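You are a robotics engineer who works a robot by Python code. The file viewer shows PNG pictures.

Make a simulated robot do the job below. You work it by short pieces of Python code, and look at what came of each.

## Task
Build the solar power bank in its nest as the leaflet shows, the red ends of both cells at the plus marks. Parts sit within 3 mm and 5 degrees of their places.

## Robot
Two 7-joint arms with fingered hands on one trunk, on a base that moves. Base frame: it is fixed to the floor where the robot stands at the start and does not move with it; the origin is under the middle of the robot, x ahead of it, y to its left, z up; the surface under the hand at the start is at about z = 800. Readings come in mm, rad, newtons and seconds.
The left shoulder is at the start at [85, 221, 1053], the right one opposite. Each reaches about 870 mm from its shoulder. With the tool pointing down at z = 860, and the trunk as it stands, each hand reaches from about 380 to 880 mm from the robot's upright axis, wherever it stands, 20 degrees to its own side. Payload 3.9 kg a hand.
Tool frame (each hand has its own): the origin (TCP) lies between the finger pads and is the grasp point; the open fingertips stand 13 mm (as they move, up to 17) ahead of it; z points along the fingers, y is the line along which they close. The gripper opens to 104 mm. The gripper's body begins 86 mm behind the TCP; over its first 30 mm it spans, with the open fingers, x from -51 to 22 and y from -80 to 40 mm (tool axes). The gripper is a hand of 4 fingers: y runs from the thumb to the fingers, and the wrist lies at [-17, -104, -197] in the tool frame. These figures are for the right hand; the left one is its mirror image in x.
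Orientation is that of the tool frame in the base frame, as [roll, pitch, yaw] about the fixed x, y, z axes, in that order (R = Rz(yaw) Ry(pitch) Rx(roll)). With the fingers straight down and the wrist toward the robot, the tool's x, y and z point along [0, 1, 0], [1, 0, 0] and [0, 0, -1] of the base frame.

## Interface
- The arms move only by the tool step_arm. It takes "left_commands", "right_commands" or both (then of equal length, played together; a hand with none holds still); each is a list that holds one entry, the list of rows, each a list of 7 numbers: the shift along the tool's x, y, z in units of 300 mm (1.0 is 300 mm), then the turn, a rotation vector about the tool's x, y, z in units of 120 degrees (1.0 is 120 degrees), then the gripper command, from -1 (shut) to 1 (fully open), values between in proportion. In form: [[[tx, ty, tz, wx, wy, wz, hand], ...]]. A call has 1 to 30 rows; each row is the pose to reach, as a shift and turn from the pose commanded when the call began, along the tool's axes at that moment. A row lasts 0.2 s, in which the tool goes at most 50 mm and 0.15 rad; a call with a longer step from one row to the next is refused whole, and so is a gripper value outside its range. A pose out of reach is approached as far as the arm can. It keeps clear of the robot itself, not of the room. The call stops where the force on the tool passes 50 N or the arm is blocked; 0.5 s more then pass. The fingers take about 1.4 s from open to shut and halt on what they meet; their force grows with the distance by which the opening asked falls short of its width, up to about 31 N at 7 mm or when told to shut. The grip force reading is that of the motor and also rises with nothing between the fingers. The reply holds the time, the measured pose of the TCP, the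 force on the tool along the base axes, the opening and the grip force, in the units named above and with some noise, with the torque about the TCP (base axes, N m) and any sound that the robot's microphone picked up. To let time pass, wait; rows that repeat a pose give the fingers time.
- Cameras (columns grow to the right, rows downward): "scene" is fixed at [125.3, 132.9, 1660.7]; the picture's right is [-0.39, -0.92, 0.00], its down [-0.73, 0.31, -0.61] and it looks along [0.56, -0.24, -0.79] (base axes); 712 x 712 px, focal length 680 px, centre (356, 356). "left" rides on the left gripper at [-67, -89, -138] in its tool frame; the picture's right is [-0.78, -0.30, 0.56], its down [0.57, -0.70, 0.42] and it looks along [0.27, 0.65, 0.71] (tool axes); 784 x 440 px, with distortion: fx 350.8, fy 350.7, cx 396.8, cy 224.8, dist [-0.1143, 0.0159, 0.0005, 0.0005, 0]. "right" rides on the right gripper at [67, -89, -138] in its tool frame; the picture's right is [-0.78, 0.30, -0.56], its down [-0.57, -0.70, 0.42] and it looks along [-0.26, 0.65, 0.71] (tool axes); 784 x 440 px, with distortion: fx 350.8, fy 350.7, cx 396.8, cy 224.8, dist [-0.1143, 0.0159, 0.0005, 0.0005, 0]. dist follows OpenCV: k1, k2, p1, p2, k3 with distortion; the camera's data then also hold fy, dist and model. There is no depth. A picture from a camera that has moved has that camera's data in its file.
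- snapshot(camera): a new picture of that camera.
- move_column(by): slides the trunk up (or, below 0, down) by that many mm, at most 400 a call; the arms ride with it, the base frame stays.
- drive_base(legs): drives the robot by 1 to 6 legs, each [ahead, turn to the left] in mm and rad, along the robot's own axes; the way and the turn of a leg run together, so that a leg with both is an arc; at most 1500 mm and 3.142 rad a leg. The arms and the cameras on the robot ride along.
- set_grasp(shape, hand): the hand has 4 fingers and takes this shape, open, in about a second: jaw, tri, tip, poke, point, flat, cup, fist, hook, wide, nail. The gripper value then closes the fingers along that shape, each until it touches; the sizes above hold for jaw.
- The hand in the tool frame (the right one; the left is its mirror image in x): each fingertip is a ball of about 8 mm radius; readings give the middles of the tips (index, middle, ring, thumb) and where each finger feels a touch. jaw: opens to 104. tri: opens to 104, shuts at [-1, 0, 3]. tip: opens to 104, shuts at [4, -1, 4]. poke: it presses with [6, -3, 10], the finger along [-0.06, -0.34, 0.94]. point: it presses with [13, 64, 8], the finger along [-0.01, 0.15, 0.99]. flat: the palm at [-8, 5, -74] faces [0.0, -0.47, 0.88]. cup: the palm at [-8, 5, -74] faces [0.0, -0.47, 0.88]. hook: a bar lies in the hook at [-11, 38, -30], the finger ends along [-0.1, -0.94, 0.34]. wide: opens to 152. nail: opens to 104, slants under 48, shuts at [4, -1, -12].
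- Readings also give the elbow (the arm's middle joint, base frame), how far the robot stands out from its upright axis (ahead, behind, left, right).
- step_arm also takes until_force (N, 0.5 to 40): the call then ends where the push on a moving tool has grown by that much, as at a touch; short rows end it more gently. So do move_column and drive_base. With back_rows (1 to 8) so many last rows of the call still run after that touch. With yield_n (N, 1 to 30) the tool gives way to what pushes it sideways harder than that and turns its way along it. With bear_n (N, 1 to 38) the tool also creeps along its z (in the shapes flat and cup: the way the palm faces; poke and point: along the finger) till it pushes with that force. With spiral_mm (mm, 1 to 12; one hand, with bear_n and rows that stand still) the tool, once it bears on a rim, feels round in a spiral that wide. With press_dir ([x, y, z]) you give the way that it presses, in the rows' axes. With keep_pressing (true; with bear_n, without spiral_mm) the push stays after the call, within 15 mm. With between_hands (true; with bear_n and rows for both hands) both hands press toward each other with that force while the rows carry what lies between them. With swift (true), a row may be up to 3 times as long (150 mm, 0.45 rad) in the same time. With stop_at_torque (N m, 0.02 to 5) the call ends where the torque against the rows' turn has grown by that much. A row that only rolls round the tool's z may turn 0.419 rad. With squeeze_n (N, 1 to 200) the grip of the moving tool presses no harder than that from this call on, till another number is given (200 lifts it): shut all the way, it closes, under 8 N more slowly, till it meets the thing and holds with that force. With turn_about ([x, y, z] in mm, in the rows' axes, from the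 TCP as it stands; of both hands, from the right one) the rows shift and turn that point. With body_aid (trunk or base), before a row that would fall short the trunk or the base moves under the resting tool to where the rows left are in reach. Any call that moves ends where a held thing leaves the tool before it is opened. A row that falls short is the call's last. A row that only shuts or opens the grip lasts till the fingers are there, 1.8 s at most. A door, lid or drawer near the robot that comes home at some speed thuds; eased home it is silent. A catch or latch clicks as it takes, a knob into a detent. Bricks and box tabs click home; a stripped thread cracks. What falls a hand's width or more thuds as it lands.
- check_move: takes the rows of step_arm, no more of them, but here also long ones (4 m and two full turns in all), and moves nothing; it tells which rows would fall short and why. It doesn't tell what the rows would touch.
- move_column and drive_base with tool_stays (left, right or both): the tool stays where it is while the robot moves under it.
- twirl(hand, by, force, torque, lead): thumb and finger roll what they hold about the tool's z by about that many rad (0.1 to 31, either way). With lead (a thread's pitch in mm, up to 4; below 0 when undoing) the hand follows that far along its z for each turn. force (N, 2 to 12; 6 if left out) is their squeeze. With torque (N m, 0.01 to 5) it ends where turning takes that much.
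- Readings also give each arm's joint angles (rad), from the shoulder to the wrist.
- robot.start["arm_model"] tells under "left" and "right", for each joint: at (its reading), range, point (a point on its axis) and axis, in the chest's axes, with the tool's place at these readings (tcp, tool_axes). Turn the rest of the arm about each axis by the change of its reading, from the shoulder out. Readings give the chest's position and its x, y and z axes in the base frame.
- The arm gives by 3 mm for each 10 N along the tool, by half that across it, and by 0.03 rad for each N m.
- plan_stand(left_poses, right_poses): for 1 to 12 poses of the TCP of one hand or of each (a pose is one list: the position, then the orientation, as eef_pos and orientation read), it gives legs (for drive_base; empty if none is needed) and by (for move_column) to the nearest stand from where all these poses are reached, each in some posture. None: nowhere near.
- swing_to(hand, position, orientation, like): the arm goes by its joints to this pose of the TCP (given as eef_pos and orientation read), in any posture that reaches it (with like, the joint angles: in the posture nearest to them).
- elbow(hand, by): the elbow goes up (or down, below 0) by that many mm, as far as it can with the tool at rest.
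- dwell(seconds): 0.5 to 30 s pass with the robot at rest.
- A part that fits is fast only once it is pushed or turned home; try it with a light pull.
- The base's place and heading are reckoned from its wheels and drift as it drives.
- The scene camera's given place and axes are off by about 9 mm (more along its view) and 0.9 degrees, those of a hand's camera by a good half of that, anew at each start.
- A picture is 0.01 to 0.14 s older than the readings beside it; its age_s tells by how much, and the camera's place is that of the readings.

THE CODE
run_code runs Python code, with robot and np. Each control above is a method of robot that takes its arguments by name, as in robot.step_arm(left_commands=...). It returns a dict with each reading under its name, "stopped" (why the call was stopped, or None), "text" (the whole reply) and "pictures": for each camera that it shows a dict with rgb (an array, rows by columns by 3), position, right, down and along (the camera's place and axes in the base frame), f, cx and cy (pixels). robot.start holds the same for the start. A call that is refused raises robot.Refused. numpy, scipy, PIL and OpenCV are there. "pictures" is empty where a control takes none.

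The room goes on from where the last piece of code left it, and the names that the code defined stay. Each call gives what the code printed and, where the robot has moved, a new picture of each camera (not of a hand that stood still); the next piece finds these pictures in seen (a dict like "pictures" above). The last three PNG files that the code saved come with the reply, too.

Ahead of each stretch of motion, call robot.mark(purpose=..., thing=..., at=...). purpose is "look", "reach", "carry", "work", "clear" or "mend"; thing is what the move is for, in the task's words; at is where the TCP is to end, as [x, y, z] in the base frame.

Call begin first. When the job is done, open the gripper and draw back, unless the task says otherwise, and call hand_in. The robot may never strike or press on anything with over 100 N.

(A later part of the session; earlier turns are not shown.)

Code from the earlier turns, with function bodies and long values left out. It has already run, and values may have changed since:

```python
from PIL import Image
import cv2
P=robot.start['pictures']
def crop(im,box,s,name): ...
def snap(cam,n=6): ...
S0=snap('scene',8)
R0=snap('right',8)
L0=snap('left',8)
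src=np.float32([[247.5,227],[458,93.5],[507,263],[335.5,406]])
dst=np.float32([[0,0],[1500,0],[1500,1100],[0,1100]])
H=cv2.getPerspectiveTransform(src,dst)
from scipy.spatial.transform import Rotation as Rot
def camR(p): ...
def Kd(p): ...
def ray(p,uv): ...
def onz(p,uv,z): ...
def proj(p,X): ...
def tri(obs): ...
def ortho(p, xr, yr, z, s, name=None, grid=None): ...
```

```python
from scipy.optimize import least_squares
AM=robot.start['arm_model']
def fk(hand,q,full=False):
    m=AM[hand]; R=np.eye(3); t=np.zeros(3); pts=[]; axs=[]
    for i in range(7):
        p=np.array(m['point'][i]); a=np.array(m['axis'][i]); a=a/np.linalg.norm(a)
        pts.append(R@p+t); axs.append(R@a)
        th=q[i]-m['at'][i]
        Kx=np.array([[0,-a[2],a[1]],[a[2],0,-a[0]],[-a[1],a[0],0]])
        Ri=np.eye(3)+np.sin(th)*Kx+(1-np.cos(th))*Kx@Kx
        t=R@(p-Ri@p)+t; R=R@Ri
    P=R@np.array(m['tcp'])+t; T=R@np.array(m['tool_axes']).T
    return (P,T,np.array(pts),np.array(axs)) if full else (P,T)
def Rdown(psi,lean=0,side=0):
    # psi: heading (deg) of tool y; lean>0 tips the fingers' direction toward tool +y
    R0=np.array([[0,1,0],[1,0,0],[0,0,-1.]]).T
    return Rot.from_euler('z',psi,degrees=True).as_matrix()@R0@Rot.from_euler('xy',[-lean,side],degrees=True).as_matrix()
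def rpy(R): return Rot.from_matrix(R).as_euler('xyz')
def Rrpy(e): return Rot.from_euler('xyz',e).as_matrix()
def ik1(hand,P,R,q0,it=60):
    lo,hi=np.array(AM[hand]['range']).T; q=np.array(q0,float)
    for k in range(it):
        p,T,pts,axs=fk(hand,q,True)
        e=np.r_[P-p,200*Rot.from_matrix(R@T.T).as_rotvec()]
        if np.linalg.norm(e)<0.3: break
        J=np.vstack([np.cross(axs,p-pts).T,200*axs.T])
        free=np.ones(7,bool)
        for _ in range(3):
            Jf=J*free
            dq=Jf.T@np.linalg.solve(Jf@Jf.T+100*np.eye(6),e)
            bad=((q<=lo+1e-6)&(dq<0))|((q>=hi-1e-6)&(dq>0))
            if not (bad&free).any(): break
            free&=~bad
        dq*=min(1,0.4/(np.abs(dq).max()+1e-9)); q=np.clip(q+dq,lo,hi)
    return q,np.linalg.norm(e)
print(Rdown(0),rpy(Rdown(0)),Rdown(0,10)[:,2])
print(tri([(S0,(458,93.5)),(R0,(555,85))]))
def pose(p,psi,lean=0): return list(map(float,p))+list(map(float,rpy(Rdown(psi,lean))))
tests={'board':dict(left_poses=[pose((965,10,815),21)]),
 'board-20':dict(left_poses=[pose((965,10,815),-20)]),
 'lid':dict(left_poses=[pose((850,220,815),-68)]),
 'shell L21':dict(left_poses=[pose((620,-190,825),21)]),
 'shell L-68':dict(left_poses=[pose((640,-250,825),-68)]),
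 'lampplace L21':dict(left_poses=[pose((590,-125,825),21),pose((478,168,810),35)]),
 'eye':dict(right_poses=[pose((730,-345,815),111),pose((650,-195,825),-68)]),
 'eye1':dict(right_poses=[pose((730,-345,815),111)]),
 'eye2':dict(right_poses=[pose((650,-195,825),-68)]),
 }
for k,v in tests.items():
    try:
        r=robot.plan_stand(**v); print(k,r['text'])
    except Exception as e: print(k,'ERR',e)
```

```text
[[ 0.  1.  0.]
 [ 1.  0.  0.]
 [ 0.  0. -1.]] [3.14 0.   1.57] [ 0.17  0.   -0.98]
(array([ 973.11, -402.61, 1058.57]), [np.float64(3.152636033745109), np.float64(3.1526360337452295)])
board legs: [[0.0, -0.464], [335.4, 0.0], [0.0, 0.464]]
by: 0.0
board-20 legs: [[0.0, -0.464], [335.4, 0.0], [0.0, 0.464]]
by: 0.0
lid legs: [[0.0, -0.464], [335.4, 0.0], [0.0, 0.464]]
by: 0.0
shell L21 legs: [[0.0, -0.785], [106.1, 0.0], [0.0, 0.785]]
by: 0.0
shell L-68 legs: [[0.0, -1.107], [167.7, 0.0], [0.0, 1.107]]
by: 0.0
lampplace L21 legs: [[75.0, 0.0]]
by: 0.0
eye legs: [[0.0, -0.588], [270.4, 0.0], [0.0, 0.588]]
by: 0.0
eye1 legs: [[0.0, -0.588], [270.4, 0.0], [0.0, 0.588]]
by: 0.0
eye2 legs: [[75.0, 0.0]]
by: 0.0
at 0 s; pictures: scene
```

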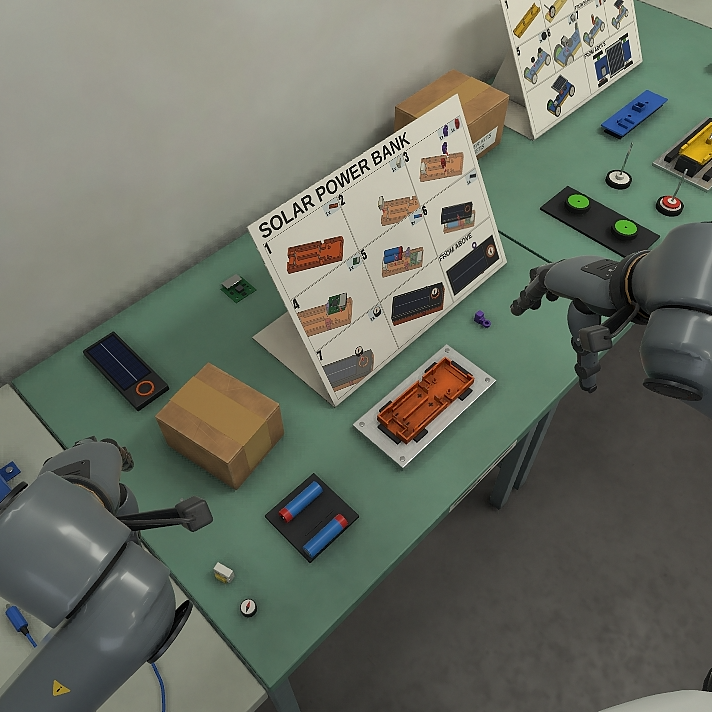

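```python
TH=np.radians(21.5)
U=np.array([np.sin(TH),-np.cos(TH),0]); V=np.array([np.cos(TH),np.sin(TH),0]); Z=np.array([0,0,1.])
def uv(p): p=np.array(p,float); return np.array([p@U,p@V,p[2]])
def xy(u,v,z): return u*U+v*V+z*Z
rng=np.random.default_rng(0)
def chestT(stand):
    x,y,h,zc=stand; return Rot.from_euler('z',h,degrees=True).as_matrix(),np.array([x,y,zc])
def iks(hand,P,R,stand,n=6,seeds=()):
    Rc,tc=chestT(stand); Pl=Rc.T@(np.array(P,float)-tc); Rl=Rc.T@R
    lo,hi=np.array(AM[hand]['range']).T; out=[]
    for s in list(seeds)+[AM[hand]['at']]+[lo+(hi-lo)*rng.uniform(.1,.9,7) for _ in range(n)]:
        q,e=ik1(hand,Pl,Rl,s,40)
        if e<1: out.append(q)
    return out
import time
t0=time.time()
for hand,rel in [('left',(400,-200)),('left',(450,0)),('left',(400,-350)),('left',(330,-100))]:
  for zc in (1050,1200,1350):
    s=''
    for psi in range(-180,180,15):
        P=np.array([85+rel[0],221+rel[1],820])
        s+= '#' if iks(hand,P,Rdown(psi),(0,0,0,zc),4) else '.'
        if psi==-15: s+='|'
    print(hand,rel,zc,s)
print(time.time()-t0)
for px in [(497,505),(517,488),(272,712)]:
    print(uv(onz(S0,px,0)))
for px in [(268,687),(11,384),(560,398),(500,232),(335.5,406),(507,263),(252.5,339)]:
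    print(px,uv(onz(S0,px,797)))
```

```text
left (400, -200) 1050 ############|############
left (400, -200) 1200 ############|############
left (400, -200) 1350 .###########|##########..
left (450, 0) 1050 ############|##########.#
left (450, 0) 1200 ############|############
left (450, 0) 1350 ...#########|###########.
left (400, -350) 1050 ############|#########..#
left (400, -350) 1200 .###########|########....
left (400, -350) 1350 ....########|####........
left (330, -100) 1050 ############|#####.###.##
left (330, -100) 1200 .###########|########...#
left (330, -100) 1350 ############|############
36.646963357925415
[732.52 463.4   -0.  ]
[809.59 456.79   0.  ]
[ -7.67 500.94   0.  ]
(268, 687) [-27.73 363.23 797.  ]
(11, 384) [-35.8  974.03 797.  ]
(560, 398) [551.67 363.72 797.  ]
(500, 232) [779.95 660.12 797.  ]
(335.5, 406) [296.34 592.73 797.  ]
(507, 263) [724.69 600.61 797.  ]
(252.5, 339) [288.88 782.28 797.  ]
at 0 s; pictures: none, as the robot has not moved
```

```python
def gam(im,g=0.6): return (255*(im/255.)**g).astype(np.uint8)
def montage(items,name,W=1500):
    ims=[]
    for im,box,s in items:
        x0,y0,x1,y1=box
        ims.append(Image.fromarray(im[y0:y1,x0:x1]).resize((int((x1-x0)*s),int((y1-y0)*s)),Image.BICUBIC))
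    x=y=h=0; pos=[]
    for i in ims:
        if x+i.width>W and x>0: x=0;y+=h+4;h=0
        pos.append((x,y)); x+=i.width+4; h=max(h,i.height)
    M=Image.new('RGB',(max(p[0]+i.width for p,i in zip(pos,ims)),y+h))
    for p,i in zip(pos,ims): M.paste(i,p)
    M.save(name); return pos
montage([(gam(R0['rgb'],.5),(0,280,250,440),3),(gam(S0['rgb']),(560,620,712,712),4),(gam(L0['rgb']),(640,320,784,440),4),(gam(S0['rgb']),(230,640,330,712),5)],'a.png')
montage([(R0['rgb'],(375,222,420,262),10),(S0['rgb'],(463,300,503,340),10),(L0['rgb'],(548,303,598,348),10),(S0['rgb'],(203,553,243,593),10),(L0['rgb'],(465,28,515,68),10),(S0['rgb'],(213,265,263,310),10)],'b.png')
montage([(R0['rgb'],(190,180,350,280),9)],'c.png')
for px in [(0,400),(50,439),(25,420)]:
    print([onz(R0,px,z) for z in (0,150,300,800)])
```

```text
[array([256.39, 124.24,   0.  ]), array([272.42,  84.96, 150.  ]), array([288.44,  45.67, 300.  ]), array([341.86, -85.28, 800.  ])]
[array([233.14, -24.78,   0.  ]), array([252.05, -45.58, 150.  ]), array([270.96, -66.38, 300.  ]), array([ 333.99, -135.72,  800.  ])]
[array([244.18,  49.39,   0.  ]), array([261.72,  19.39, 150.  ]), array([279.26, -10.61, 300.  ]), array([ 337.73, -110.62,  800.  ])]
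at 0 s; pictures: a.png, b.png, c.png
```

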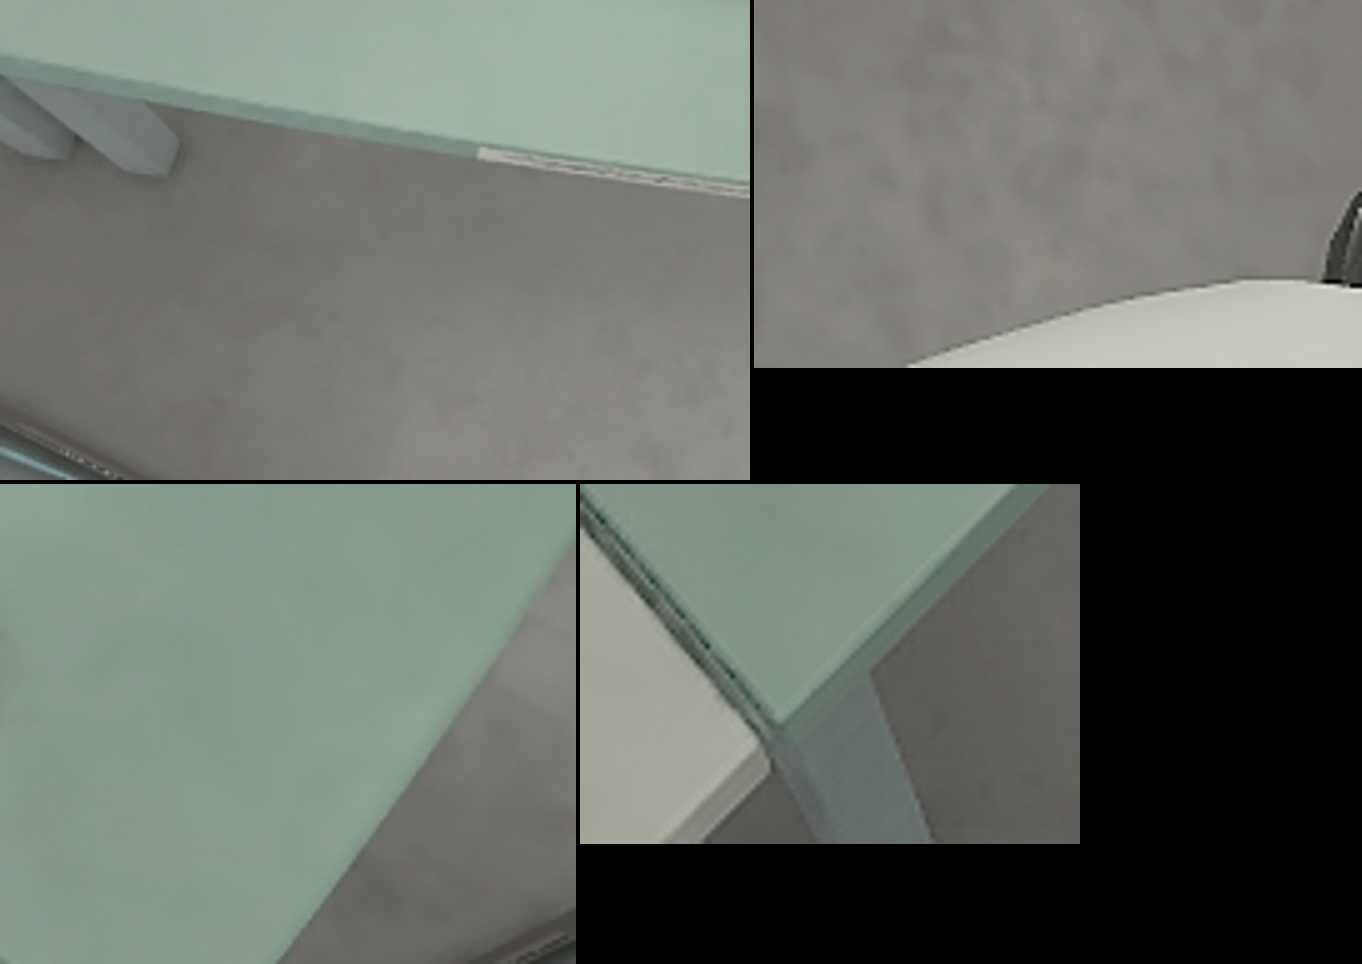

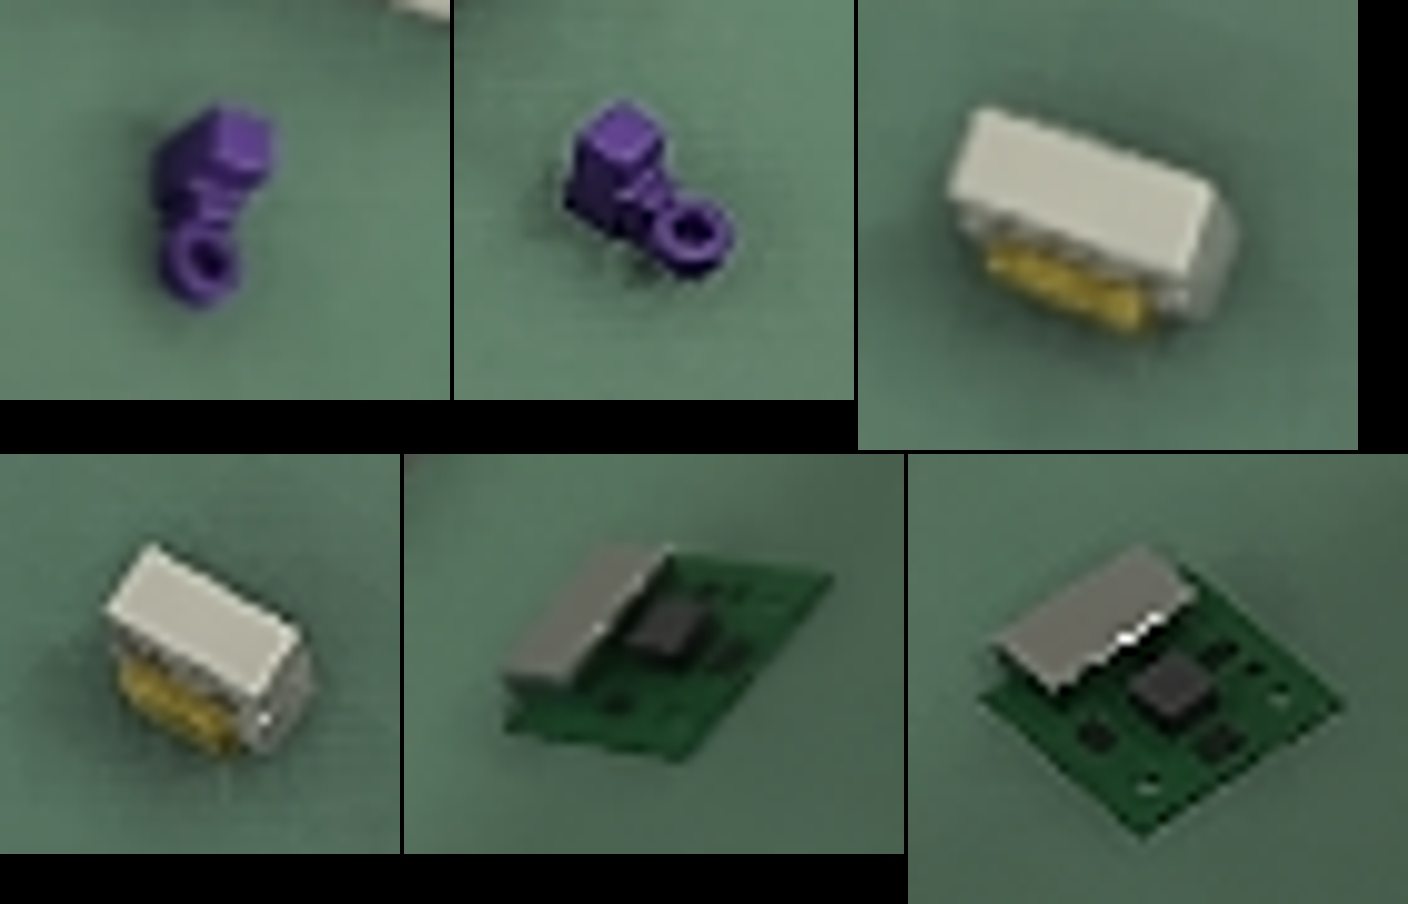

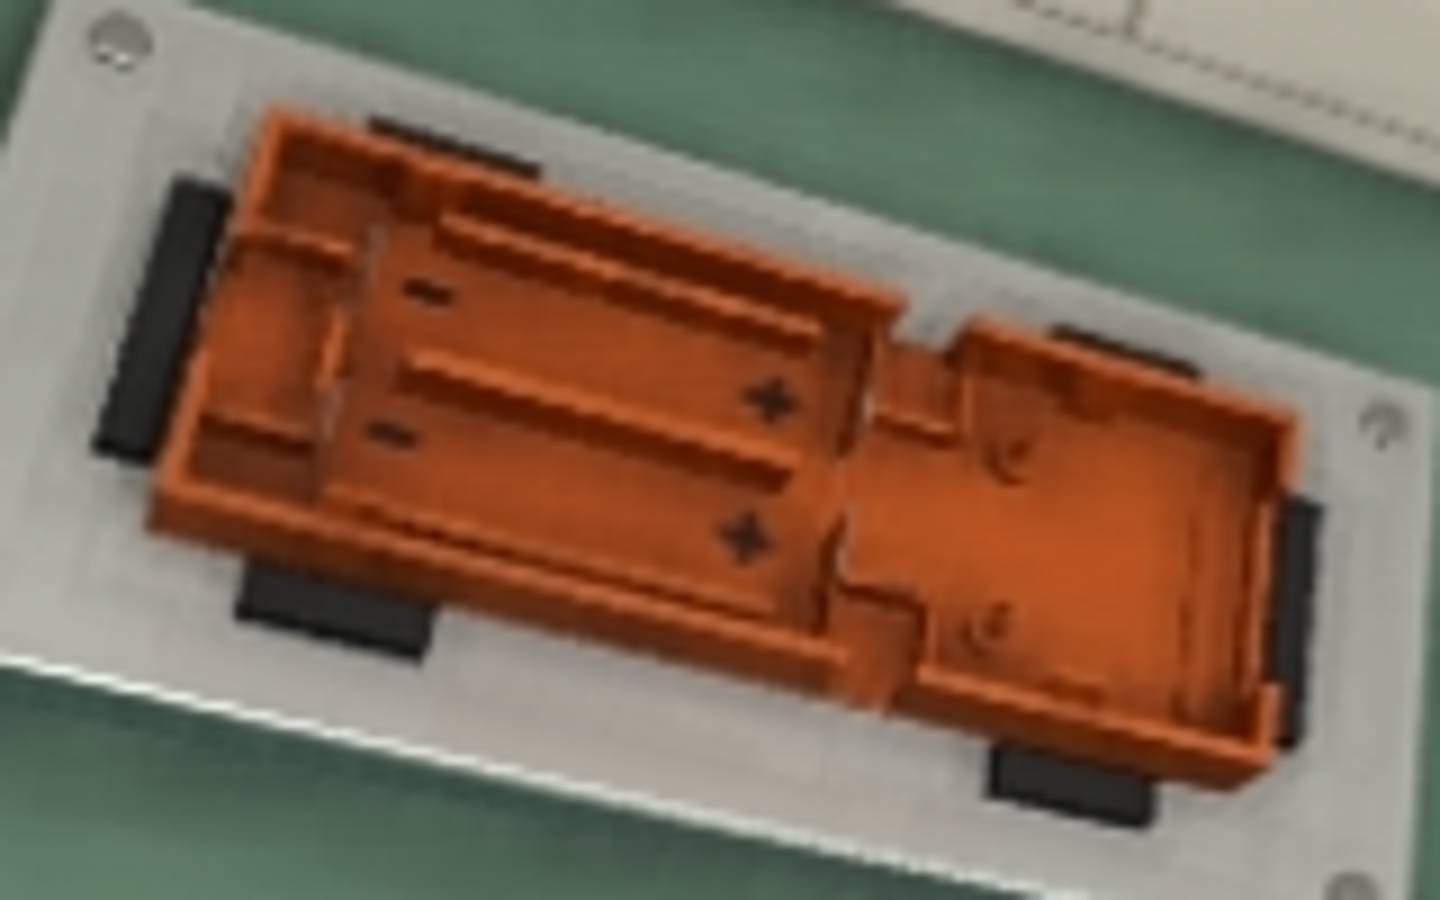

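```python
last=dict(robot.start)
def meas(hand,r=None):
    r=r or last; return np.array(r[hand+'_eef_pos'],float),Rrpy(r[hand+'_orientation'])
def row(P0,R0_,P,R,g):
    t=R0_.T@(np.array(P,float)-P0)/300; w=Rot.from_matrix(R0_.T@R).as_rotvec()/np.radians(120)
    return [float(x) for x in (*t,*w,g)]
def T(u,v,z,phi,lean=0,side=0): return xy(u,v,z),Rdown(phi+21.5,lean,side)
def chk(hand,poses,stand=(0,0,0,0),show=True):
    x,y,h,dz=stand; Rz=Rot.from_euler('z',h,degrees=True).as_matrix()
    P0,R0_=meas(hand)
    rows=[row(P0,R0_,Rz.T@(P-np.array([x,y,dz])),Rz.T@R,0) for P,R in poses]
    try: r=robot.check_move(**{hand+'_commands':[rows]})
    except Exception as e: print('ERR',e); return None
    if show: print(r['text'])
    return r
seqs={'lamp':[T(19,506,900,13),T(19,506,812,13),T(19,506,900,13),T(335,504,900,0),T(335,504,830,0)],
 'cellflip':[T(141,507,900,0),T(141,507,815,0),T(141,507,900,0),T(260,507,900,-90),T(375,514,900,-180),T(375,514,830,-180)],
 'cellnear':[T(147,447,900,0),T(147,447,815,0),T(147,447,900,0),T(375,494,900,0),T(375,494,830,0)],
 'board':[T(150,700,950,-90),T(220,900,950,-90),T(343,900,900,-90),T(343,900,812,-90),T(343,900,900,-90),T(200,880,950,-90),T(200,560,950,-90),T(470,504,900,-180),T(470,504,830,-180)],
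 'lid':[T(108,870,950,-90),T(108,870,812,-90),T(108,870,950,-90),T(150,560,950,-45),T(405,504,900,0),T(405,504,830,0)],
 'compass':[T(14,447,900,0),T(14,447,808,0),T(14,447,900,0),T(460,504,900,0),T(460,504,840,0)]}
for st in [(170,-110,-10,0),(170,-110,-10,120)]:
    print('=====',st,uv((st[0],st[1],0)))
    for k,s in seqs.items():
        print('--',k); r=chk('left',s,st)
print(r.keys())
```

```text
===== (170, -110, -10, 0) [164.65 117.86   0.  ]
-- lamp
left hand would fall short: row 1, 2, 3, 4, 5 (row 1: joint 4, 6 at its end (1 is at the shoulder); short by 246.0 mm and 0.681 rad; another posture of the arm reaches the last pose; with body_aid the robot looks for a place from which the rows are in reach)
left fingertips at the last pose, as now bent (base frame): [[475.0, 77.0, 827.0], [463.0, 97.0, 826.0], [451.0, 118.0, 830.0], [367.0, 25.0, 829.0]]
-- cellflip
left hand would fall short: row 1, 2, 3, 4, 5 (row 1: joint 4, 6 at its end (1 is at the shoulder); short by 180.0 mm and 0.454 rad; another posture of the arm reaches the last pose; with body_aid the robot looks for a place from which the rows are in reach)
left fingertips at the last pose, as now bent (base frame): [[391.0, 7.0, 827.0], [402.0, -13.0, 826.0], [414.0, -33.0, 830.0], [499.0, 59.0, 829.0]]
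-- cellnear
left hand would fall short: row 1, 2, 3, 4, 5 (row 1: joint 4, 6 at its end (1 is at the shoulder); short by 219.0 mm and 0.471 rad; another posture of the arm reaches the last pose; with body_aid the robot looks for a place from which the rows are in reach)
left fingertips at the last pose, as now bent (base frame): [[487.0, 38.0, 827.0], [476.0, 58.0, 826.0], [463.0, 78.0, 830.0], [379.0, -14.0, 829.0]]
-- board
every row is in reach
left fingertips at the last pose, as now bent (base frame): [[432.0, -79.0, 827.0], [443.0, -99.0, 826.0], [455.0, -120.0, 830.0], [540.0, -27.0, 829.0]]
-- lid
left hand would fall short: row 4, 5, 6 (row 4: joint 4 at its end (1 is at the shoulder); short by 65.0 mm and 0.157 rad; another posture of the arm reaches the last pose; with body_aid the robot looks for a place from which the rows are in reach)
left fingertips at the last pose, as now bent (base frame): [[511.0, 17.0, 827.0], [500.0, 37.0, 826.0], [487.0, 58.0, 830.0], [403.0, -34.0, 829.0]]
-- compass
left hand would fall short: row 1, 2, 3, 4, 5 (row 1: joint 4, 6 at its end (1 is at the shoulder); short by 282.0 mm and 0.489 rad; another posture of the arm reaches the last pose; with body_aid the robot looks for a place from which the rows are in reach)
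left fingertips at the last pose, as now bent (base frame): [[540.0, -30.0, 837.0], [529.0, -9.0, 836.0], [516.0, 11.0, 840.0], [432.0, -81.0, 839.0]]
===== (170, -110, -10, 120) [164.65 117.86   0.  ]
-- lamp
left hand would fall short: row 1, 2, 3, 4, 5 (row 1: joint 4, 6 at its end (1 is at the shoulder); short by 325.0 mm and 0.698 rad; another posture of the arm reaches the last pose; with body_aid the robot looks for a place from which the rows are in reach)
left fingertips at the last pose, as now bent (base frame): [[475.0, 77.0, 707.0], [464.0, 97.0, 706.0], [451.0, 118.0, 710.0], [367.0, 25.0, 709.0]]
-- cellflip
left hand would fall short: row 1, 2, 3, 4, 5 (row 1: joint 4, 6 at its end (1 is at the shoulder); short by 273.0 mm and 0.471 rad; another posture of the arm reaches the last pose; with body_aid the robot looks for a place from which the rows are in reach)
left fingertips at the last pose, as now bent (base frame): [[391.0, 7.0, 707.0], [402.0, -13.0, 706.0], [414.0, -33.0, 710.0], [499.0, 59.0, 709.0]]
-- cellnear
left hand would fall short: row 1, 2, 3, 4, 5 (row 1: joint 4, 6 at its end (1 is at the shoulder); short by 303.0 mm and 0.489 rad; another posture of the arm reaches the last pose; with body_aid the robot looks for a place from which the rows are in reach)
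left fingertips at the last pose, as now bent (base frame): [[487.0, 38.0, 707.0], [476.0, 58.0, 706.0], [463.0, 78.0, 710.0], [379.0, -14.0, 709.0]]
-- board
left hand would fall short: row 3, 4, 5, 8, 9 (row 3: the arm is stretched; short by 18.0 mm and 0.0 rad; another posture of the arm reaches the last pose; with body_aid the robot looks for a place from which the rows are in reach)
left fingertips at the last pose, as now bent (base frame): [[432.0, -79.0, 707.0], [443.0, -99.0, 706.0], [456.0, -120.0, 710.0], [540.0, -27.0, 709.0]]
-- lid
left hand would fall short: row 4, 5, 6 (row 4: joint 4, 6 at its end (1 is at the shoulder); short by 68.0 mm and 0.157 rad; another posture of the arm reaches the last pose; with body_aid the robot looks for a place from which the rows are in reach)
left fingertips at the last pose, as now bent (base frame): [[511.0, 17.0, 707.0], [500.0, 37.0, 706.0], [488.0, 58.0, 710.0], [403.0, -34.0, 709.0]]
-- compass
left hand would fall short: row 1, 2, 3, 4, 5 (row 1: joint 4, 6 at its end (1 is at the shoulder); short by 354.0 mm and 0.506 rad; another posture of the arm reaches the last pose; with body_aid the robot looks for a place from which the rows are in reach)
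left fingertips at the last pose, as now bent (base frame): [[540.0, -30.0, 717.0], [529.0, -9.0, 716.0], [516.0, 11.0, 720.0], [432.0, -81.0, 719.0]]
dict_keys(['stopped', 'text', 'left hand would fall short', 'left fingertips at the last pose, as now bent (base frame)', 'pictures'])
at 0 s; pictures: scene
```

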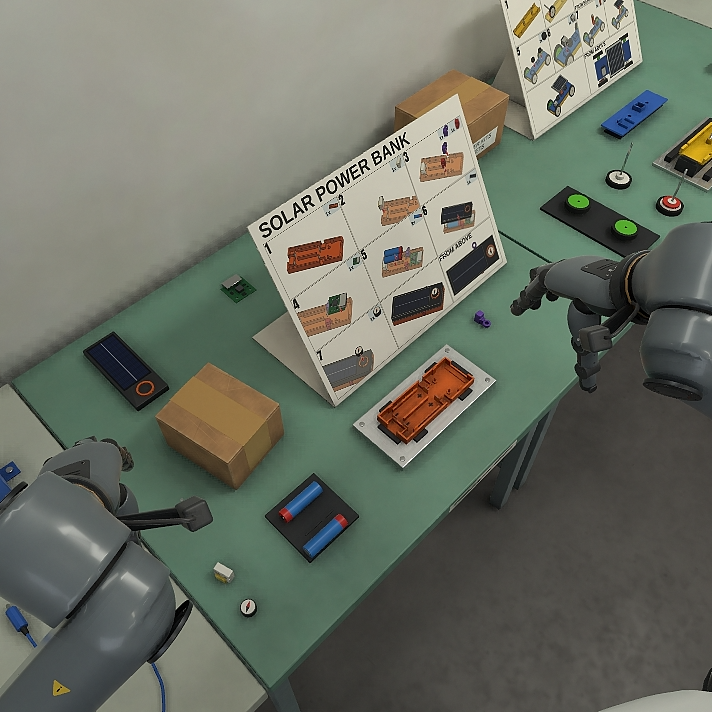

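```python
import re
def short(r):
    if r is None: return 'ERR'
    t=r['text']
    if 'every row' in t: return 'ok'
    m=re.search(r'row ([\d, ]+) \(row \d+: (.*?); short by ([\d.]+)',t)
    return 'r%s:%s'%(m.group(1).replace(' ',''),m.group(3)) if m else t[:60]
hub=T(200,600,980,-90)
seqs={'lamp77':[hub,T(19,506,900,-77),T(19,506,812,-77),T(19,506,900,-77),T(335,504,900,-90),T(335,504,830,-90)],
 'lamp167':[hub,T(19,506,900,-167),T(19,506,812,-167),T(19,506,900,-167),T(335,504,900,-180),T(335,504,830,-180)],
 'cellflip':[hub,T(141,507,900,-180),T(141,507,815,-180),T(141,507,900,-180),T(260,507,900,-90),T(375,514,900,0),T(375,514,830,0)],
 'cellnear':[hub,T(147,447,900,-180),T(147,447,815,-180),T(147,447,900,-180),T(375,494,900,-180),T(375,494,830,-180)],
 'board':[hub,T(220,900,950,-90),T(343,900,900,-90),T(343,900,812,-90),T(343,900,900,-90),T(200,880,950,-90),T(200,560,950,-90),T(470,504,900,-180),T(470,504,830,-180)],
 'lid':[hub,T(108,870,950,-90),T(108,870,812,-90),T(108,870,950,-90),T(200,600,950,-90),T(405,504,900,0),T(405,504,830,0)],
 'compass':[hub,T(14,447,900,-135),T(14,447,808,-135),T(14,447,900,-135),T(460,504,900,-90),T(460,504,840,-90)],
 'eyeL':[hub,T(589,547,900,0),T(589,547,815,0),T(589,547,900,0),T(500,520,900,-90),T(420,528,900,-180),T(420,528,830,-180)]}
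t0=time.time()
for (u0,v0,h,dz) in [(165,118,-10,0),(200,100,-10,0),(250,110,-10,0),(200,130,5,0),(250,150,10,0),(150,80,-20,0),(220,70,-20,0),(200,100,-10,-80)]:
    p=xy(u0,v0,0); st=(p[0],p[1],h,dz)
    print((u0,v0,h,dz),{k:short(chk('left',s,st,False)) for k,s in seqs.items()},round(time.time()-t0))
```

```text
(165, 118, -10, 0) {'lamp77': 'r2,3,4,5,6:126.0', 'lamp167': 'ok', 'cellflip': 'r5,6,7:36.0', 'cellnear': 'ok', 'board': 'ok', 'lid': 'r6,7:139.0', 'compass': 'r2,3,4,5,6:76.0', 'eyeL': 'ok'} 4
(200, 100, -10, 0) {'lamp77': 'r2,3,4,5,6:87.0', 'lamp167': 'r5,6:34.0', 'cellflip': 'r5,6,7:3.0', 'cellnear': 'r3:44.0', 'board': 'r3,4,5:19.0', 'lid': 'r6,7:155.0', 'compass': 'r2,3,4,5,6:11.0', 'eyeL': 'ok'} 8
(250, 110, -10, 0) {'lamp77': 'r2,3,4,5,6:73.0', 'lamp167': 'r6:22.0', 'cellflip': 'r5,6,7:28.0', 'cellnear': 'r3,4,5,6:69.0', 'board': 'ok', 'lid': 'r6,7:184.0', 'compass': 'r4,5,6:70.0', 'eyeL': 'r2,3,4,5,6,7:136.0'} 13
(200, 130, 5, 0) {'lamp77': 'r2,3,4,5,6:66.0', 'lamp167': 'ok', 'cellflip': 'r6,7:82.0', 'cellnear': 'ok', 'board': 'r2,3,4,5,6:6.0', 'lid': 'ok', 'compass': 'r3,5,6:47.0', 'eyeL': 'r2,3,4,5:48.0'} 17
(250, 150, 10, 0) {'lamp77': 'r2,3,4,5,6:35.0', 'lamp167': 'ok', 'cellflip': 'r6,7:115.0', 'cellnear': 'ok', 'board': 'r3,4,5,6:79.0', 'lid': 'r6:169.0', 'compass': 'r5,6:114.0', 'eyeL': 'r2,3,4:5.0'} 22
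(150, 80, -20, 0) {'lamp77': 'r2,3,4,5,6:109.0', 'lamp167': 'r5,6:9.0', 'cellflip': 'r5,6,7:3.0', 'cellnear': 'ok', 'board': 'r3,4,5:44.0', 'lid': 'r6,7:133.0', 'compass': 'r2,3,4,5,6:44.0', 'eyeL': 'ok'} 26
(220, 70, -20, 0) {'lamp77': 'r3,4,5,6:88.0', 'lamp167': 'ok', 'cellflip': 'r5,6,7:18.0', 'cellnear': 'r6:10.0', 'board': 'r4,5:11.0', 'lid': 'r6,7:172.0', 'compass': 'r5,6:390.0', 'eyeL': 'ok'} 31
(200, 100, -10, -80) {'lamp77': 'r3,4,5,6:88.0', 'lamp167': 'ok', 'cellflip': 'r6,7:97.0', 'cellnear': 'ok', 'board': 'r2,3,4,5,6:7.0', 'lid': 'r6,7:34.0', 'compass': 'r3,5,6:12.0', 'eyeL': 'ok'} 35
at 0 s; pictures: scene
```

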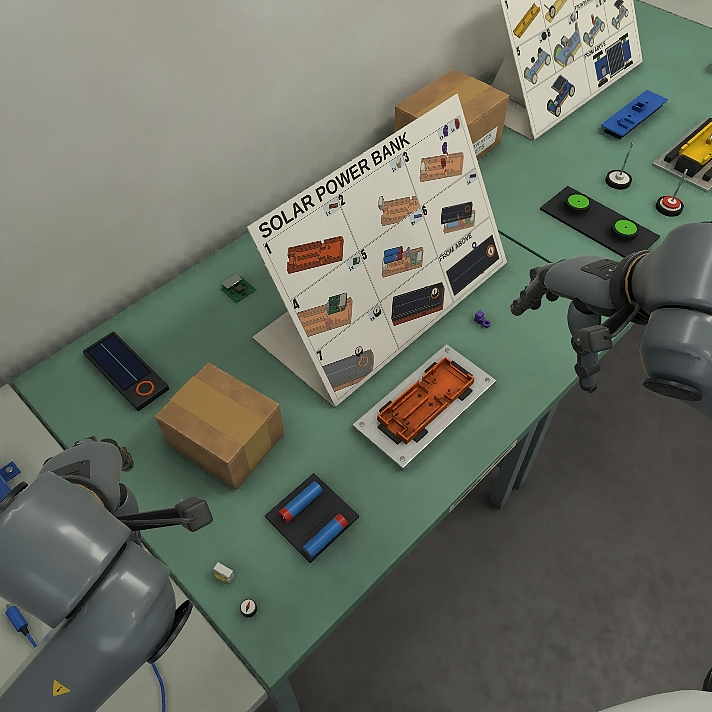

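```python
for px in [(0,416),(22,428),(45,439)]:
    print([onz(R0,px,z) for z in (0,60,150)])
for px in [(55,338.5),(59.5,327),(43,337),(23,333),(8,331)]:
    p=onz(R0,px,0); print('leg',p,uv(p))
for px in [(296,371),(322,368)]:
    p=onz(R0,px,0); print('leg',p,uv(p))
seqs={'lamp13':[T(19,506,900,13),T(19,506,812,13),T(19,506,900,13),T(335,504,900,0),T(335,504,830,0)],
 'cellflipA':[T(141,507,900,0),T(141,507,815,0),T(141,507,900,0),T(260,507,900,-90),T(375,514,900,-180),T(375,514,830,-180)],
 'cellflipB':[hub,T(141,507,900,-180),T(141,507,815,-180),T(141,507,900,-180),T(260,507,900,-90),T(375,514,900,0),T(375,514,830,0)],
 'cellnear':[T(147,447,900,0),T(147,447,815,0),T(147,447,900,0),T(375,494,900,0),T(375,494,830,0)],
 'boardplace':[hub,T(470,504,900,-180),T(470,504,830,-180)],
 'lidplace':[hub,T(300,520,920,-30),T(405,504,900,0),T(405,504,830,0)],
 'compass':[T(14,447,900,0),T(14,447,808,0),T(14,447,900,0),T(460,504,900,0),T(460,504,840,0)],
 'eyeL':[T(400,500,950,0),T(589,547,900,0),T(589,547,815,0),T(589,547,900,0),T(500,520,900,-90),T(420,528,900,-180),T(420,528,830,-180)]}
for (u0,v0,h,dz) in [(0,0,0,0),(60,40,0,0),(100,30,0,0),(160,30,0,0),(160,30,10,0),(200,40,21.5,0),(250,60,21.5,0),(100,30,-10,0)]:
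    p=xy(u0,v0,0); st=(p[0],p[1],h,dz)
    print((u0,v0,h,dz),{k:short(chk('left',s,st,False)) for k,s in seqs.items()})
seqR={'eyeR90':[T(589,547,900,90),T(589,547,815,90),T(589,547,900,90),T(500,520,900,0),T(420,528,900,-90),T(420,528,830,-90)],
'eyeR0':[T(589,547,900,0),T(589,547,815,0),T(589,547,900,0),T(500,520,900,90),T(420,528,900,180),T(420,528,830,180)],
'eyeR180':[T(560,500,950,90),T(589,547,900,180),T(589,547,815,180),T(589,547,900,180),T(500,520,900,90),T(420,528,900,0),T(420,528,830,0)]}
for (u0,v0,h,dz) in [(0,0,0,0),(100,30,0,0),(160,30,0,0),(160,30,10,0),(200,40,21.5,0),(250,60,21.5,0),(165,118,-10,0),(200,130,5,0)]:
    p=xy(u0,v0,0); st=(p[0],p[1],h,dz)
    print((u0,v0,h,dz),{k:short(chk('right',s,st,False)) for k,s in seqR.items()})
```

```text
[array([229.14,  99.58,   0.  ]), array([236.9 ,  85.09,  60.  ]), array([248.55,  63.35, 150.  ])]
[array([227.52,  42.91,   0.  ]), array([235.36,  31.23,  60.  ]), array([247.13,  13.72, 150.  ])]
[array([228.61, -15.36,   0.  ]), array([236.39, -24.15,  60.  ]), array([248.08, -37.33, 150.  ])]
leg [430.62 122.85   0.  ] [ 43.52 445.68   0.  ]
leg [459.71 134.01   0.  ] [ 43.8  476.83   0.  ]
leg [419.05 148.65   0.  ] [ 15.27 444.37   0.  ]
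leg [403.07 193.32   0.  ] [-32.14 445.87   0.  ]
leg [389.51 224.25   0.  ] [-65.89 444.6    0.  ]
leg [ 680.86 -513.51   -0.  ] [727.32 445.29  -0.  ]
leg [ 731.61 -592.97    0.  ] [819.85 463.38   0.  ]
(0, 0, 0, 0) {'lamp13': 'ok', 'cellflipA': 'r5,6:40.0', 'cellflipB': 'ok', 'cellnear': 'ok', 'boardplace': 'r2,3:155.0', 'lidplace': 'r3,4:12.0', 'compass': 'r1,2,3,4,5:126.0', 'eyeL': 'r1,2,3,4,5,6,7:14.0'}
(60, 40, 0, 0) {'lamp13': 'r1,2,3,4:117.0', 'cellflipA': 'r5,6:4.0', 'cellflipB': 'ok', 'cellnear': 'r1,2,3,4:168.0', 'boardplace': 'r2,3:77.0', 'lidplace': 'ok', 'compass': 'r1,2,3,4:153.0', 'eyeL': 'r2,3,4,5,6,7:165.0'}
(100, 30, 0, 0) {'lamp13': 'r1,2,3,4:120.0', 'cellflipA': 'r1,2,3:90.0', 'cellflipB': 'ok', 'cellnear': 'r1,2,3,4:151.0', 'boardplace': 'r2,3:53.0', 'lidplace': 'ok', 'compass': 'r1,2,3,4:154.0', 'eyeL': 'r2,3,4,5,6,7:114.0'}
(160, 30, 0, 0) {'lamp13': 'r1,2,3,4,5:121.0', 'cellflipA': 'r1,2,3,4:106.0', 'cellflipB': 'ok', 'cellnear': 'r1,2,3,4:145.0', 'boardplace': 'r3:22.0', 'lidplace': 'ok', 'compass': 'r1,2,3,4,5:158.0', 'eyeL': 'r2,3,4,5:44.0'}
(160, 30, 10, 0) {'lamp13': 'r1,2,3,4:100.0', 'cellflipA': 'ok', 'cellflipB': 'ok', 'cellnear': 'r1,2,3,4:155.0', 'boardplace': 'r2,3:51.0', 'lidplace': 'ok', 'compass': 'r1,2,3,4,5:118.0', 'eyeL': 'r2,3,4,5,6,7:148.0'}
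(200, 40, 21.5, 0) {'lamp13': 'r1:61.0', 'cellflipA': 'r5,6:52.0', 'cellflipB': 'r2,3,4,5,7:27.0', 'cellnear': 'r1,2,3,4:173.0', 'boardplace': 'r2,3:152.0', 'lidplace': 'ok', 'compass': 'r1,2,3,4,5:123.0', 'eyeL': 'r2,3,4,5,6,7:153.0'}
(250, 60, 21.5, 0) {'lamp13': 'r1,2,3,4:89.0', 'cellflipA': 'r1,2,3,4,5,6:109.0', 'cellflipB': 'r2,3,4,5:25.0', 'cellnear': 'r1,2,3,4,5:162.0', 'boardplace': 'r2,3:126.0', 'lidplace': 'ok', 'compass': 'r1,2,3,4,5:132.0', 'eyeL': 'r2,3,4,5,6,7:95.0'}
(100, 30, -10, 0) {'lamp13': 'r1,2,3,4,5:147.0', 'cellflipA': 'r1,2,3,4:111.0', 'cellflipB': 'ok', 'cellnear': 'r1,2,3,4:145.0', 'boardplace': 'r2,3:8.0', 'lidplace': 'ok', 'compass': 'r1,2,3,4:194.0', 'eyeL': 'r2,3,4:10.0'}
(0, 0, 0, 0) {'eyeR90': 'r1,2,3,4:62.0', 'eyeR0': 'r4,5,6:4.0', 'eyeR180': 'r1,2,3,4,5:22.0'}
(100, 30, 0, 0) {'eyeR90': 'ok', 'eyeR0': 'r5,6:5.0', 'eyeR180': 'r2,3,4,5:5.0'}
(160, 30, 0, 0) {'eyeR90': 'ok', 'eyeR0': 'r5,6:8.0', 'eyeR180': 'r2,3,4:2.0'}
(160, 30, 10, 0) {'eyeR90': 'ok', 'eyeR0': 'r5,6:7.0', 'eyeR180': 'r2,3,4:1.0'}
(200, 40, 21.5, 0) {'eyeR90': 'ok', 'eyeR0': 'ok', 'eyeR180': 'r6:4.0'}
(250, 60, 21.5, 0) {'eyeR90': 'r5,6:19.0', 'eyeR0': 'ok', 'eyeR180': 'r6,7:29.0'}
(165, 118, -10, 0) {'eyeR90': 'ok', 'eyeR0': 'r5,6:10.0', 'eyeR180': 'r3,4:85.0'}
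(200, 130, 5, 0) {'eyeR90': 'r5:74.0', 'eyeR0': 'r5,6:53.0', 'eyeR180': 'r2,3,4,5,6,7:5.0'}
at 0 s; pictures: scene
```

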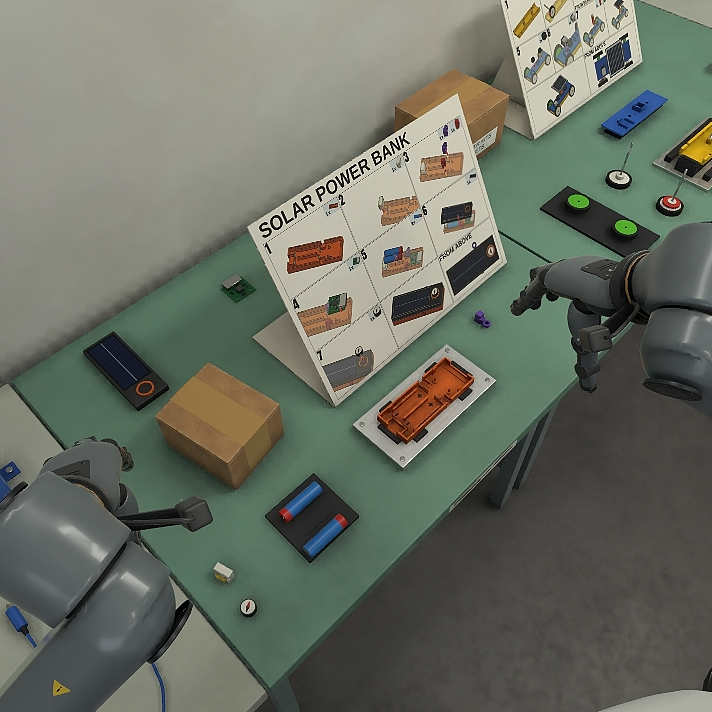

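```python
from scipy.spatial.transform import Slerp
from scipy.ndimage import gaussian_filter1d
for i in range(4):
    r=robot.snapshot(camera='left'); p=r['pictures']['left']; print(p['position'],np.round(p['along']*1000,1),np.round(p['right']*1000,1),p['age_s'])
print(r['text'])
grip={'left':1.0,'right':1.0}
def upd(r,show=True,hands=('left','right')):
    for k,v in r.items():
        if k not in('pictures',): last[k]=v
    if show:
        print('t',r.get('time_s'),'stopped:',r.get('stopped'))
        for h in hands:
            if h+'_eef_pos' in r:
                P,R=meas(h,r); phi=np.degrees(np.arctan2(R[1,1],R[0,1]))-21.5
                print(h,'xyz',P,'uvz',uv(P),'phi %.1f'%phi,'zaxis',np.round(R[:,2],3),'F',r[h+'_force'],'gap',r[h+'_finger_gap'],'gf',r[h+'_gripper_force'])
        for l in r['text'].split('\n'):
            if not re.match(r'(time_s|(left|right)_(eef_pos|orientation|force|torque|finger_gap|gripper_force|shape|fingertips|joint angles|elbow)|trunk travel|robot x|stands out|chest)\b',l) and l.strip(): print('  >',l)
    return r
def path(start,wps,step=40,astep=0.13,ease=True,n=None,smooth=0.0):
    """start=(P,R,g); wps list of (P,R,g). returns list of poses, evenly paced with eased ends and rounded corners"""
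    W=[start]+list(wps); Ps=[];Qs=[];Gs=[]
    for a,b in zip(W[:-1],W[1:]):
        w=Rot.from_matrix(a[1].T@b[1]).as_rotvec()
        c=max(np.linalg.norm(b[0]-a[0])/step,np.linalg.norm(w)/astep,abs(b[2]-a[2])/0.3,0.05)
        m=max(int(c*20),2)
        for s in np.linspace(0,1,m,endpoint=False):
            Ps.append(a[0]+(b[0]-a[0])*s); Qs.append(a[1]@Rot.from_rotvec(w*s).as_matrix()); Gs.append(a[2]+(b[2]-a[2])*s)
    Ps.append(W[-1][0]);Qs.append(W[-1][1]);Gs.append(W[-1][2])
    Ps=np.array(Ps,float);Qs=np.array(Qs);Gs=np.array(Gs,float)
    if smooth>0:
        k=int(smooth*20*4)
        def sm(A):
            B=np.concatenate([np.repeat(A[:1],k,0),A,np.repeat(A[-1:],k,0)]); return gaussian_filter1d(B,smooth*20,axis=0,mode='nearest')
        Ps,Qs,Gs=sm(Ps),sm(Qs),sm(Gs)
    Qs=Rot.from_matrix(Qs)
    d=np.maximum.reduce([np.linalg.norm(np.diff(Ps,axis=0),axis=1)/step,(Qs[:-1].inv()*Qs[1:]).magnitude()/astep,np.abs(np.diff(Gs))/0.3])+1e-9
    S=np.r_[0,np.cumsum(d)]; L=S[-1]
    N=n or max(int(np.ceil(L+(1.5 if ease else 0))),2 if ease else 1)
    v=np.ones(N)
    if ease and N>=4: v[0]=v[-1]=0.45; v[1]=v[-2]=0.85
    s=np.cumsum(v)/v.sum()*L
    sl=Slerp(S,Qs)
    return [(np.array([np.interp(x,S,Ps[:,i]) for i in range(3)]),sl(min(x,L)).as_matrix(),float(np.interp(x,S,Gs))) for x in s]
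def mk(hand,wps,**kw):
    P0,R0_=meas(hand)
    wps=[(np.array(w[0],float),w[1],w[2] if len(w)>2 else None) for w in wps]
    g=grip[hand]; W=[]
    for P,R,gg in wps:
        g=g if gg is None else gg; W.append((P,R,g))
    ps=path((P0,R0_,grip[hand]),W,**kw)
    return [row(P0,R0_,*p) for p in ps],ps
def go(hand,wps,dry=False,opts={},**kw):
    rows,ps=mk(hand,wps,**kw)
    if len(rows)>30: raise Exception('too many rows %d'%len(rows))
    c=robot.check_move(**{hand+'_commands':[rows]})
    if dry or 'every row' not in c['text']:
        print(len(rows),'rows;',c['text'].split('\n')[0]); 
        if dry: return ps
        raise Exception('not in reach')
    r=robot.step_arm(**{hand+'_commands':[rows]},**opts); grip[hand]=rows[-1][6]
    return upd(r,hands=(hand,))
def gapcmd(mm): return float(np.clip(mm/104*2-1,-1,1))
views={}
def snap(cam,n=6,name=None):
    ims=[];ps=[]
    for i in range(n):
        p=robot.snapshot(camera=cam)['pictures'][cam]; ims.append(p['rgb'].astype(np.float32)); ps.append(p)
    q=dict(p); q['rgb']=np.clip(np.mean(ims,0)+.5,0,255).astype(np.uint8); q['cam']=cam
    for k in ('position','right','down','along'): q[k]=np.mean([x[k] for x in ps],0)
    if cam!='scene': q['tool']=meas(cam); q['tips']=np.array(last[cam+'_fingertips'])
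    if name: views[name]=q
    return q
snap('left',10,'L0');snap('right',10,'R0');snap('scene',10,'S0')
for h,k in (('left','L0'),('right','R0')):
    p=views[k];P,R=p['tool']; print(R.T@(p['position']-P),np.round(R.T@camR(p),4).tolist())
for nm,o in {'lampA':[(L0,(548+(975-858)/10-.5,303+10.7-.5)),(S0,(203+15.2-.5,553+(545-454)/10-.5))],'lampB':[(L0,(548+(1213-858)/10-.5,303+18.3-.5)),(S0,(203+29.8-.5,553+(630-454)/10-.5))],'lampC':[(L0,(548+(1183-858)/10-.5,303+27.7-.5)),(S0,(203+25.5-.5,553+(697-454)/10-.5))],'lampD':[(L0,(548+(948-858)/10-.5,303+19.3-.5)),(S0,(203+10.5-.5,553+(610-454)/10-.5))]}.items():
    print(nm,tri(o)[0],onz(L0,o[0][1],816))
```

```text
[ 377.4  152.6 1193.5] [ 648.3  263.8 -714.3] [-296.8 -776.3 -556.1] 0.027
[ 377.4  152.6 1193.5] [ 648.3  263.8 -714.3] [-296.8 -776.3 -556.1] 0.027
[ 377.4  152.6 1193.5] [ 648.3  263.8 -714.3] [-296.8 -776.3 -556.1] 0.027
[ 377.4  152.6 1193.5] [ 648.3  263.8 -714.3] [-296.8 -776.3 -556.1] 0.027
taken
[ -67.79  -88.76 -138.25] [[-0.7759, 0.5733, 0.263], [-0.2974, -0.7003, 0.649], [0.5563, 0.4253, 0.7139]]
[  65.11  -88.6  -138.15] [[-0.7757, -0.5722, -0.266], [0.2954, -0.7018, 0.6483], [-0.5577, 0.4243, 0.7134]]
lampA [493.95 169.73 800.78] [489.53 167.04 816.  ]
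lampB [471.33 154.53 813.13] [471.18 151.8  816.  ]
lampC [465.75 162.06 811.05] [464.93 159.27 816.  ]
lampD [487.87 177.32 800.64] [483.48 174.02 816.  ]
at 0 s; pictures: none, as the robot has not moved
```

```python
robot.mark(purpose='reach',thing='lamp (step 2)',at=[477,163,815])
r=upd(robot.set_grasp(shape='tip',hand='left'),hands=('left',))
r=go('left',[(np.array([477,163,900.]),Rdown(39.2),gapcmd(48))])
print(r['left_fingertips'],r['left_joint angles'],r['chest position'])
p=snap('left',6,'L1');P,R=p['tool']; print(R.T@(p['position']-P),np.round(R.T@camR(p),4).tolist())
crop(p['rgb'],(0,0,784,440),2,'a.png')
```

```text
t 0.9 stopped: None
left xyz [ 466.   220.5 1055.2] uvz [ -34.37  514.39 1055.2 ] phi -21.4 zaxis [-0. -0. -1.] F [-0.1, 0.6, -0.1] gap 98.4 gf 0.1
t 2.8 stopped: None
left xyz [475.4 163.3 897.8] uvz [ 22.3  502.17 897.8 ] phi 17.7 zaxis [-0.  0. -1.] F [-0.8, -0.6, -0.4] gap 52.0 gf 1.4
  > left joints allow a turn about the tool's z of: [4.887, -0.873]
[[-10.9, 30.3, 5.1], [11.4, -3.0, -45.4], [29.8, -6.6, -54.2], [-0.1, -36.4, 3.1]] [1.157, 1.215, -1.049, 2.466, 1.026, -1.927, 2.066] [-0.4, -0.5, 1047.3]
[ -68.14  -88.03 -138.52] [[-0.7763, 0.5719, 0.2652], [-0.2948, -0.7012, 0.6492], [0.5572, 0.4258, 0.7129]]
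at 3 s; pictures: scene, left, a.png
```

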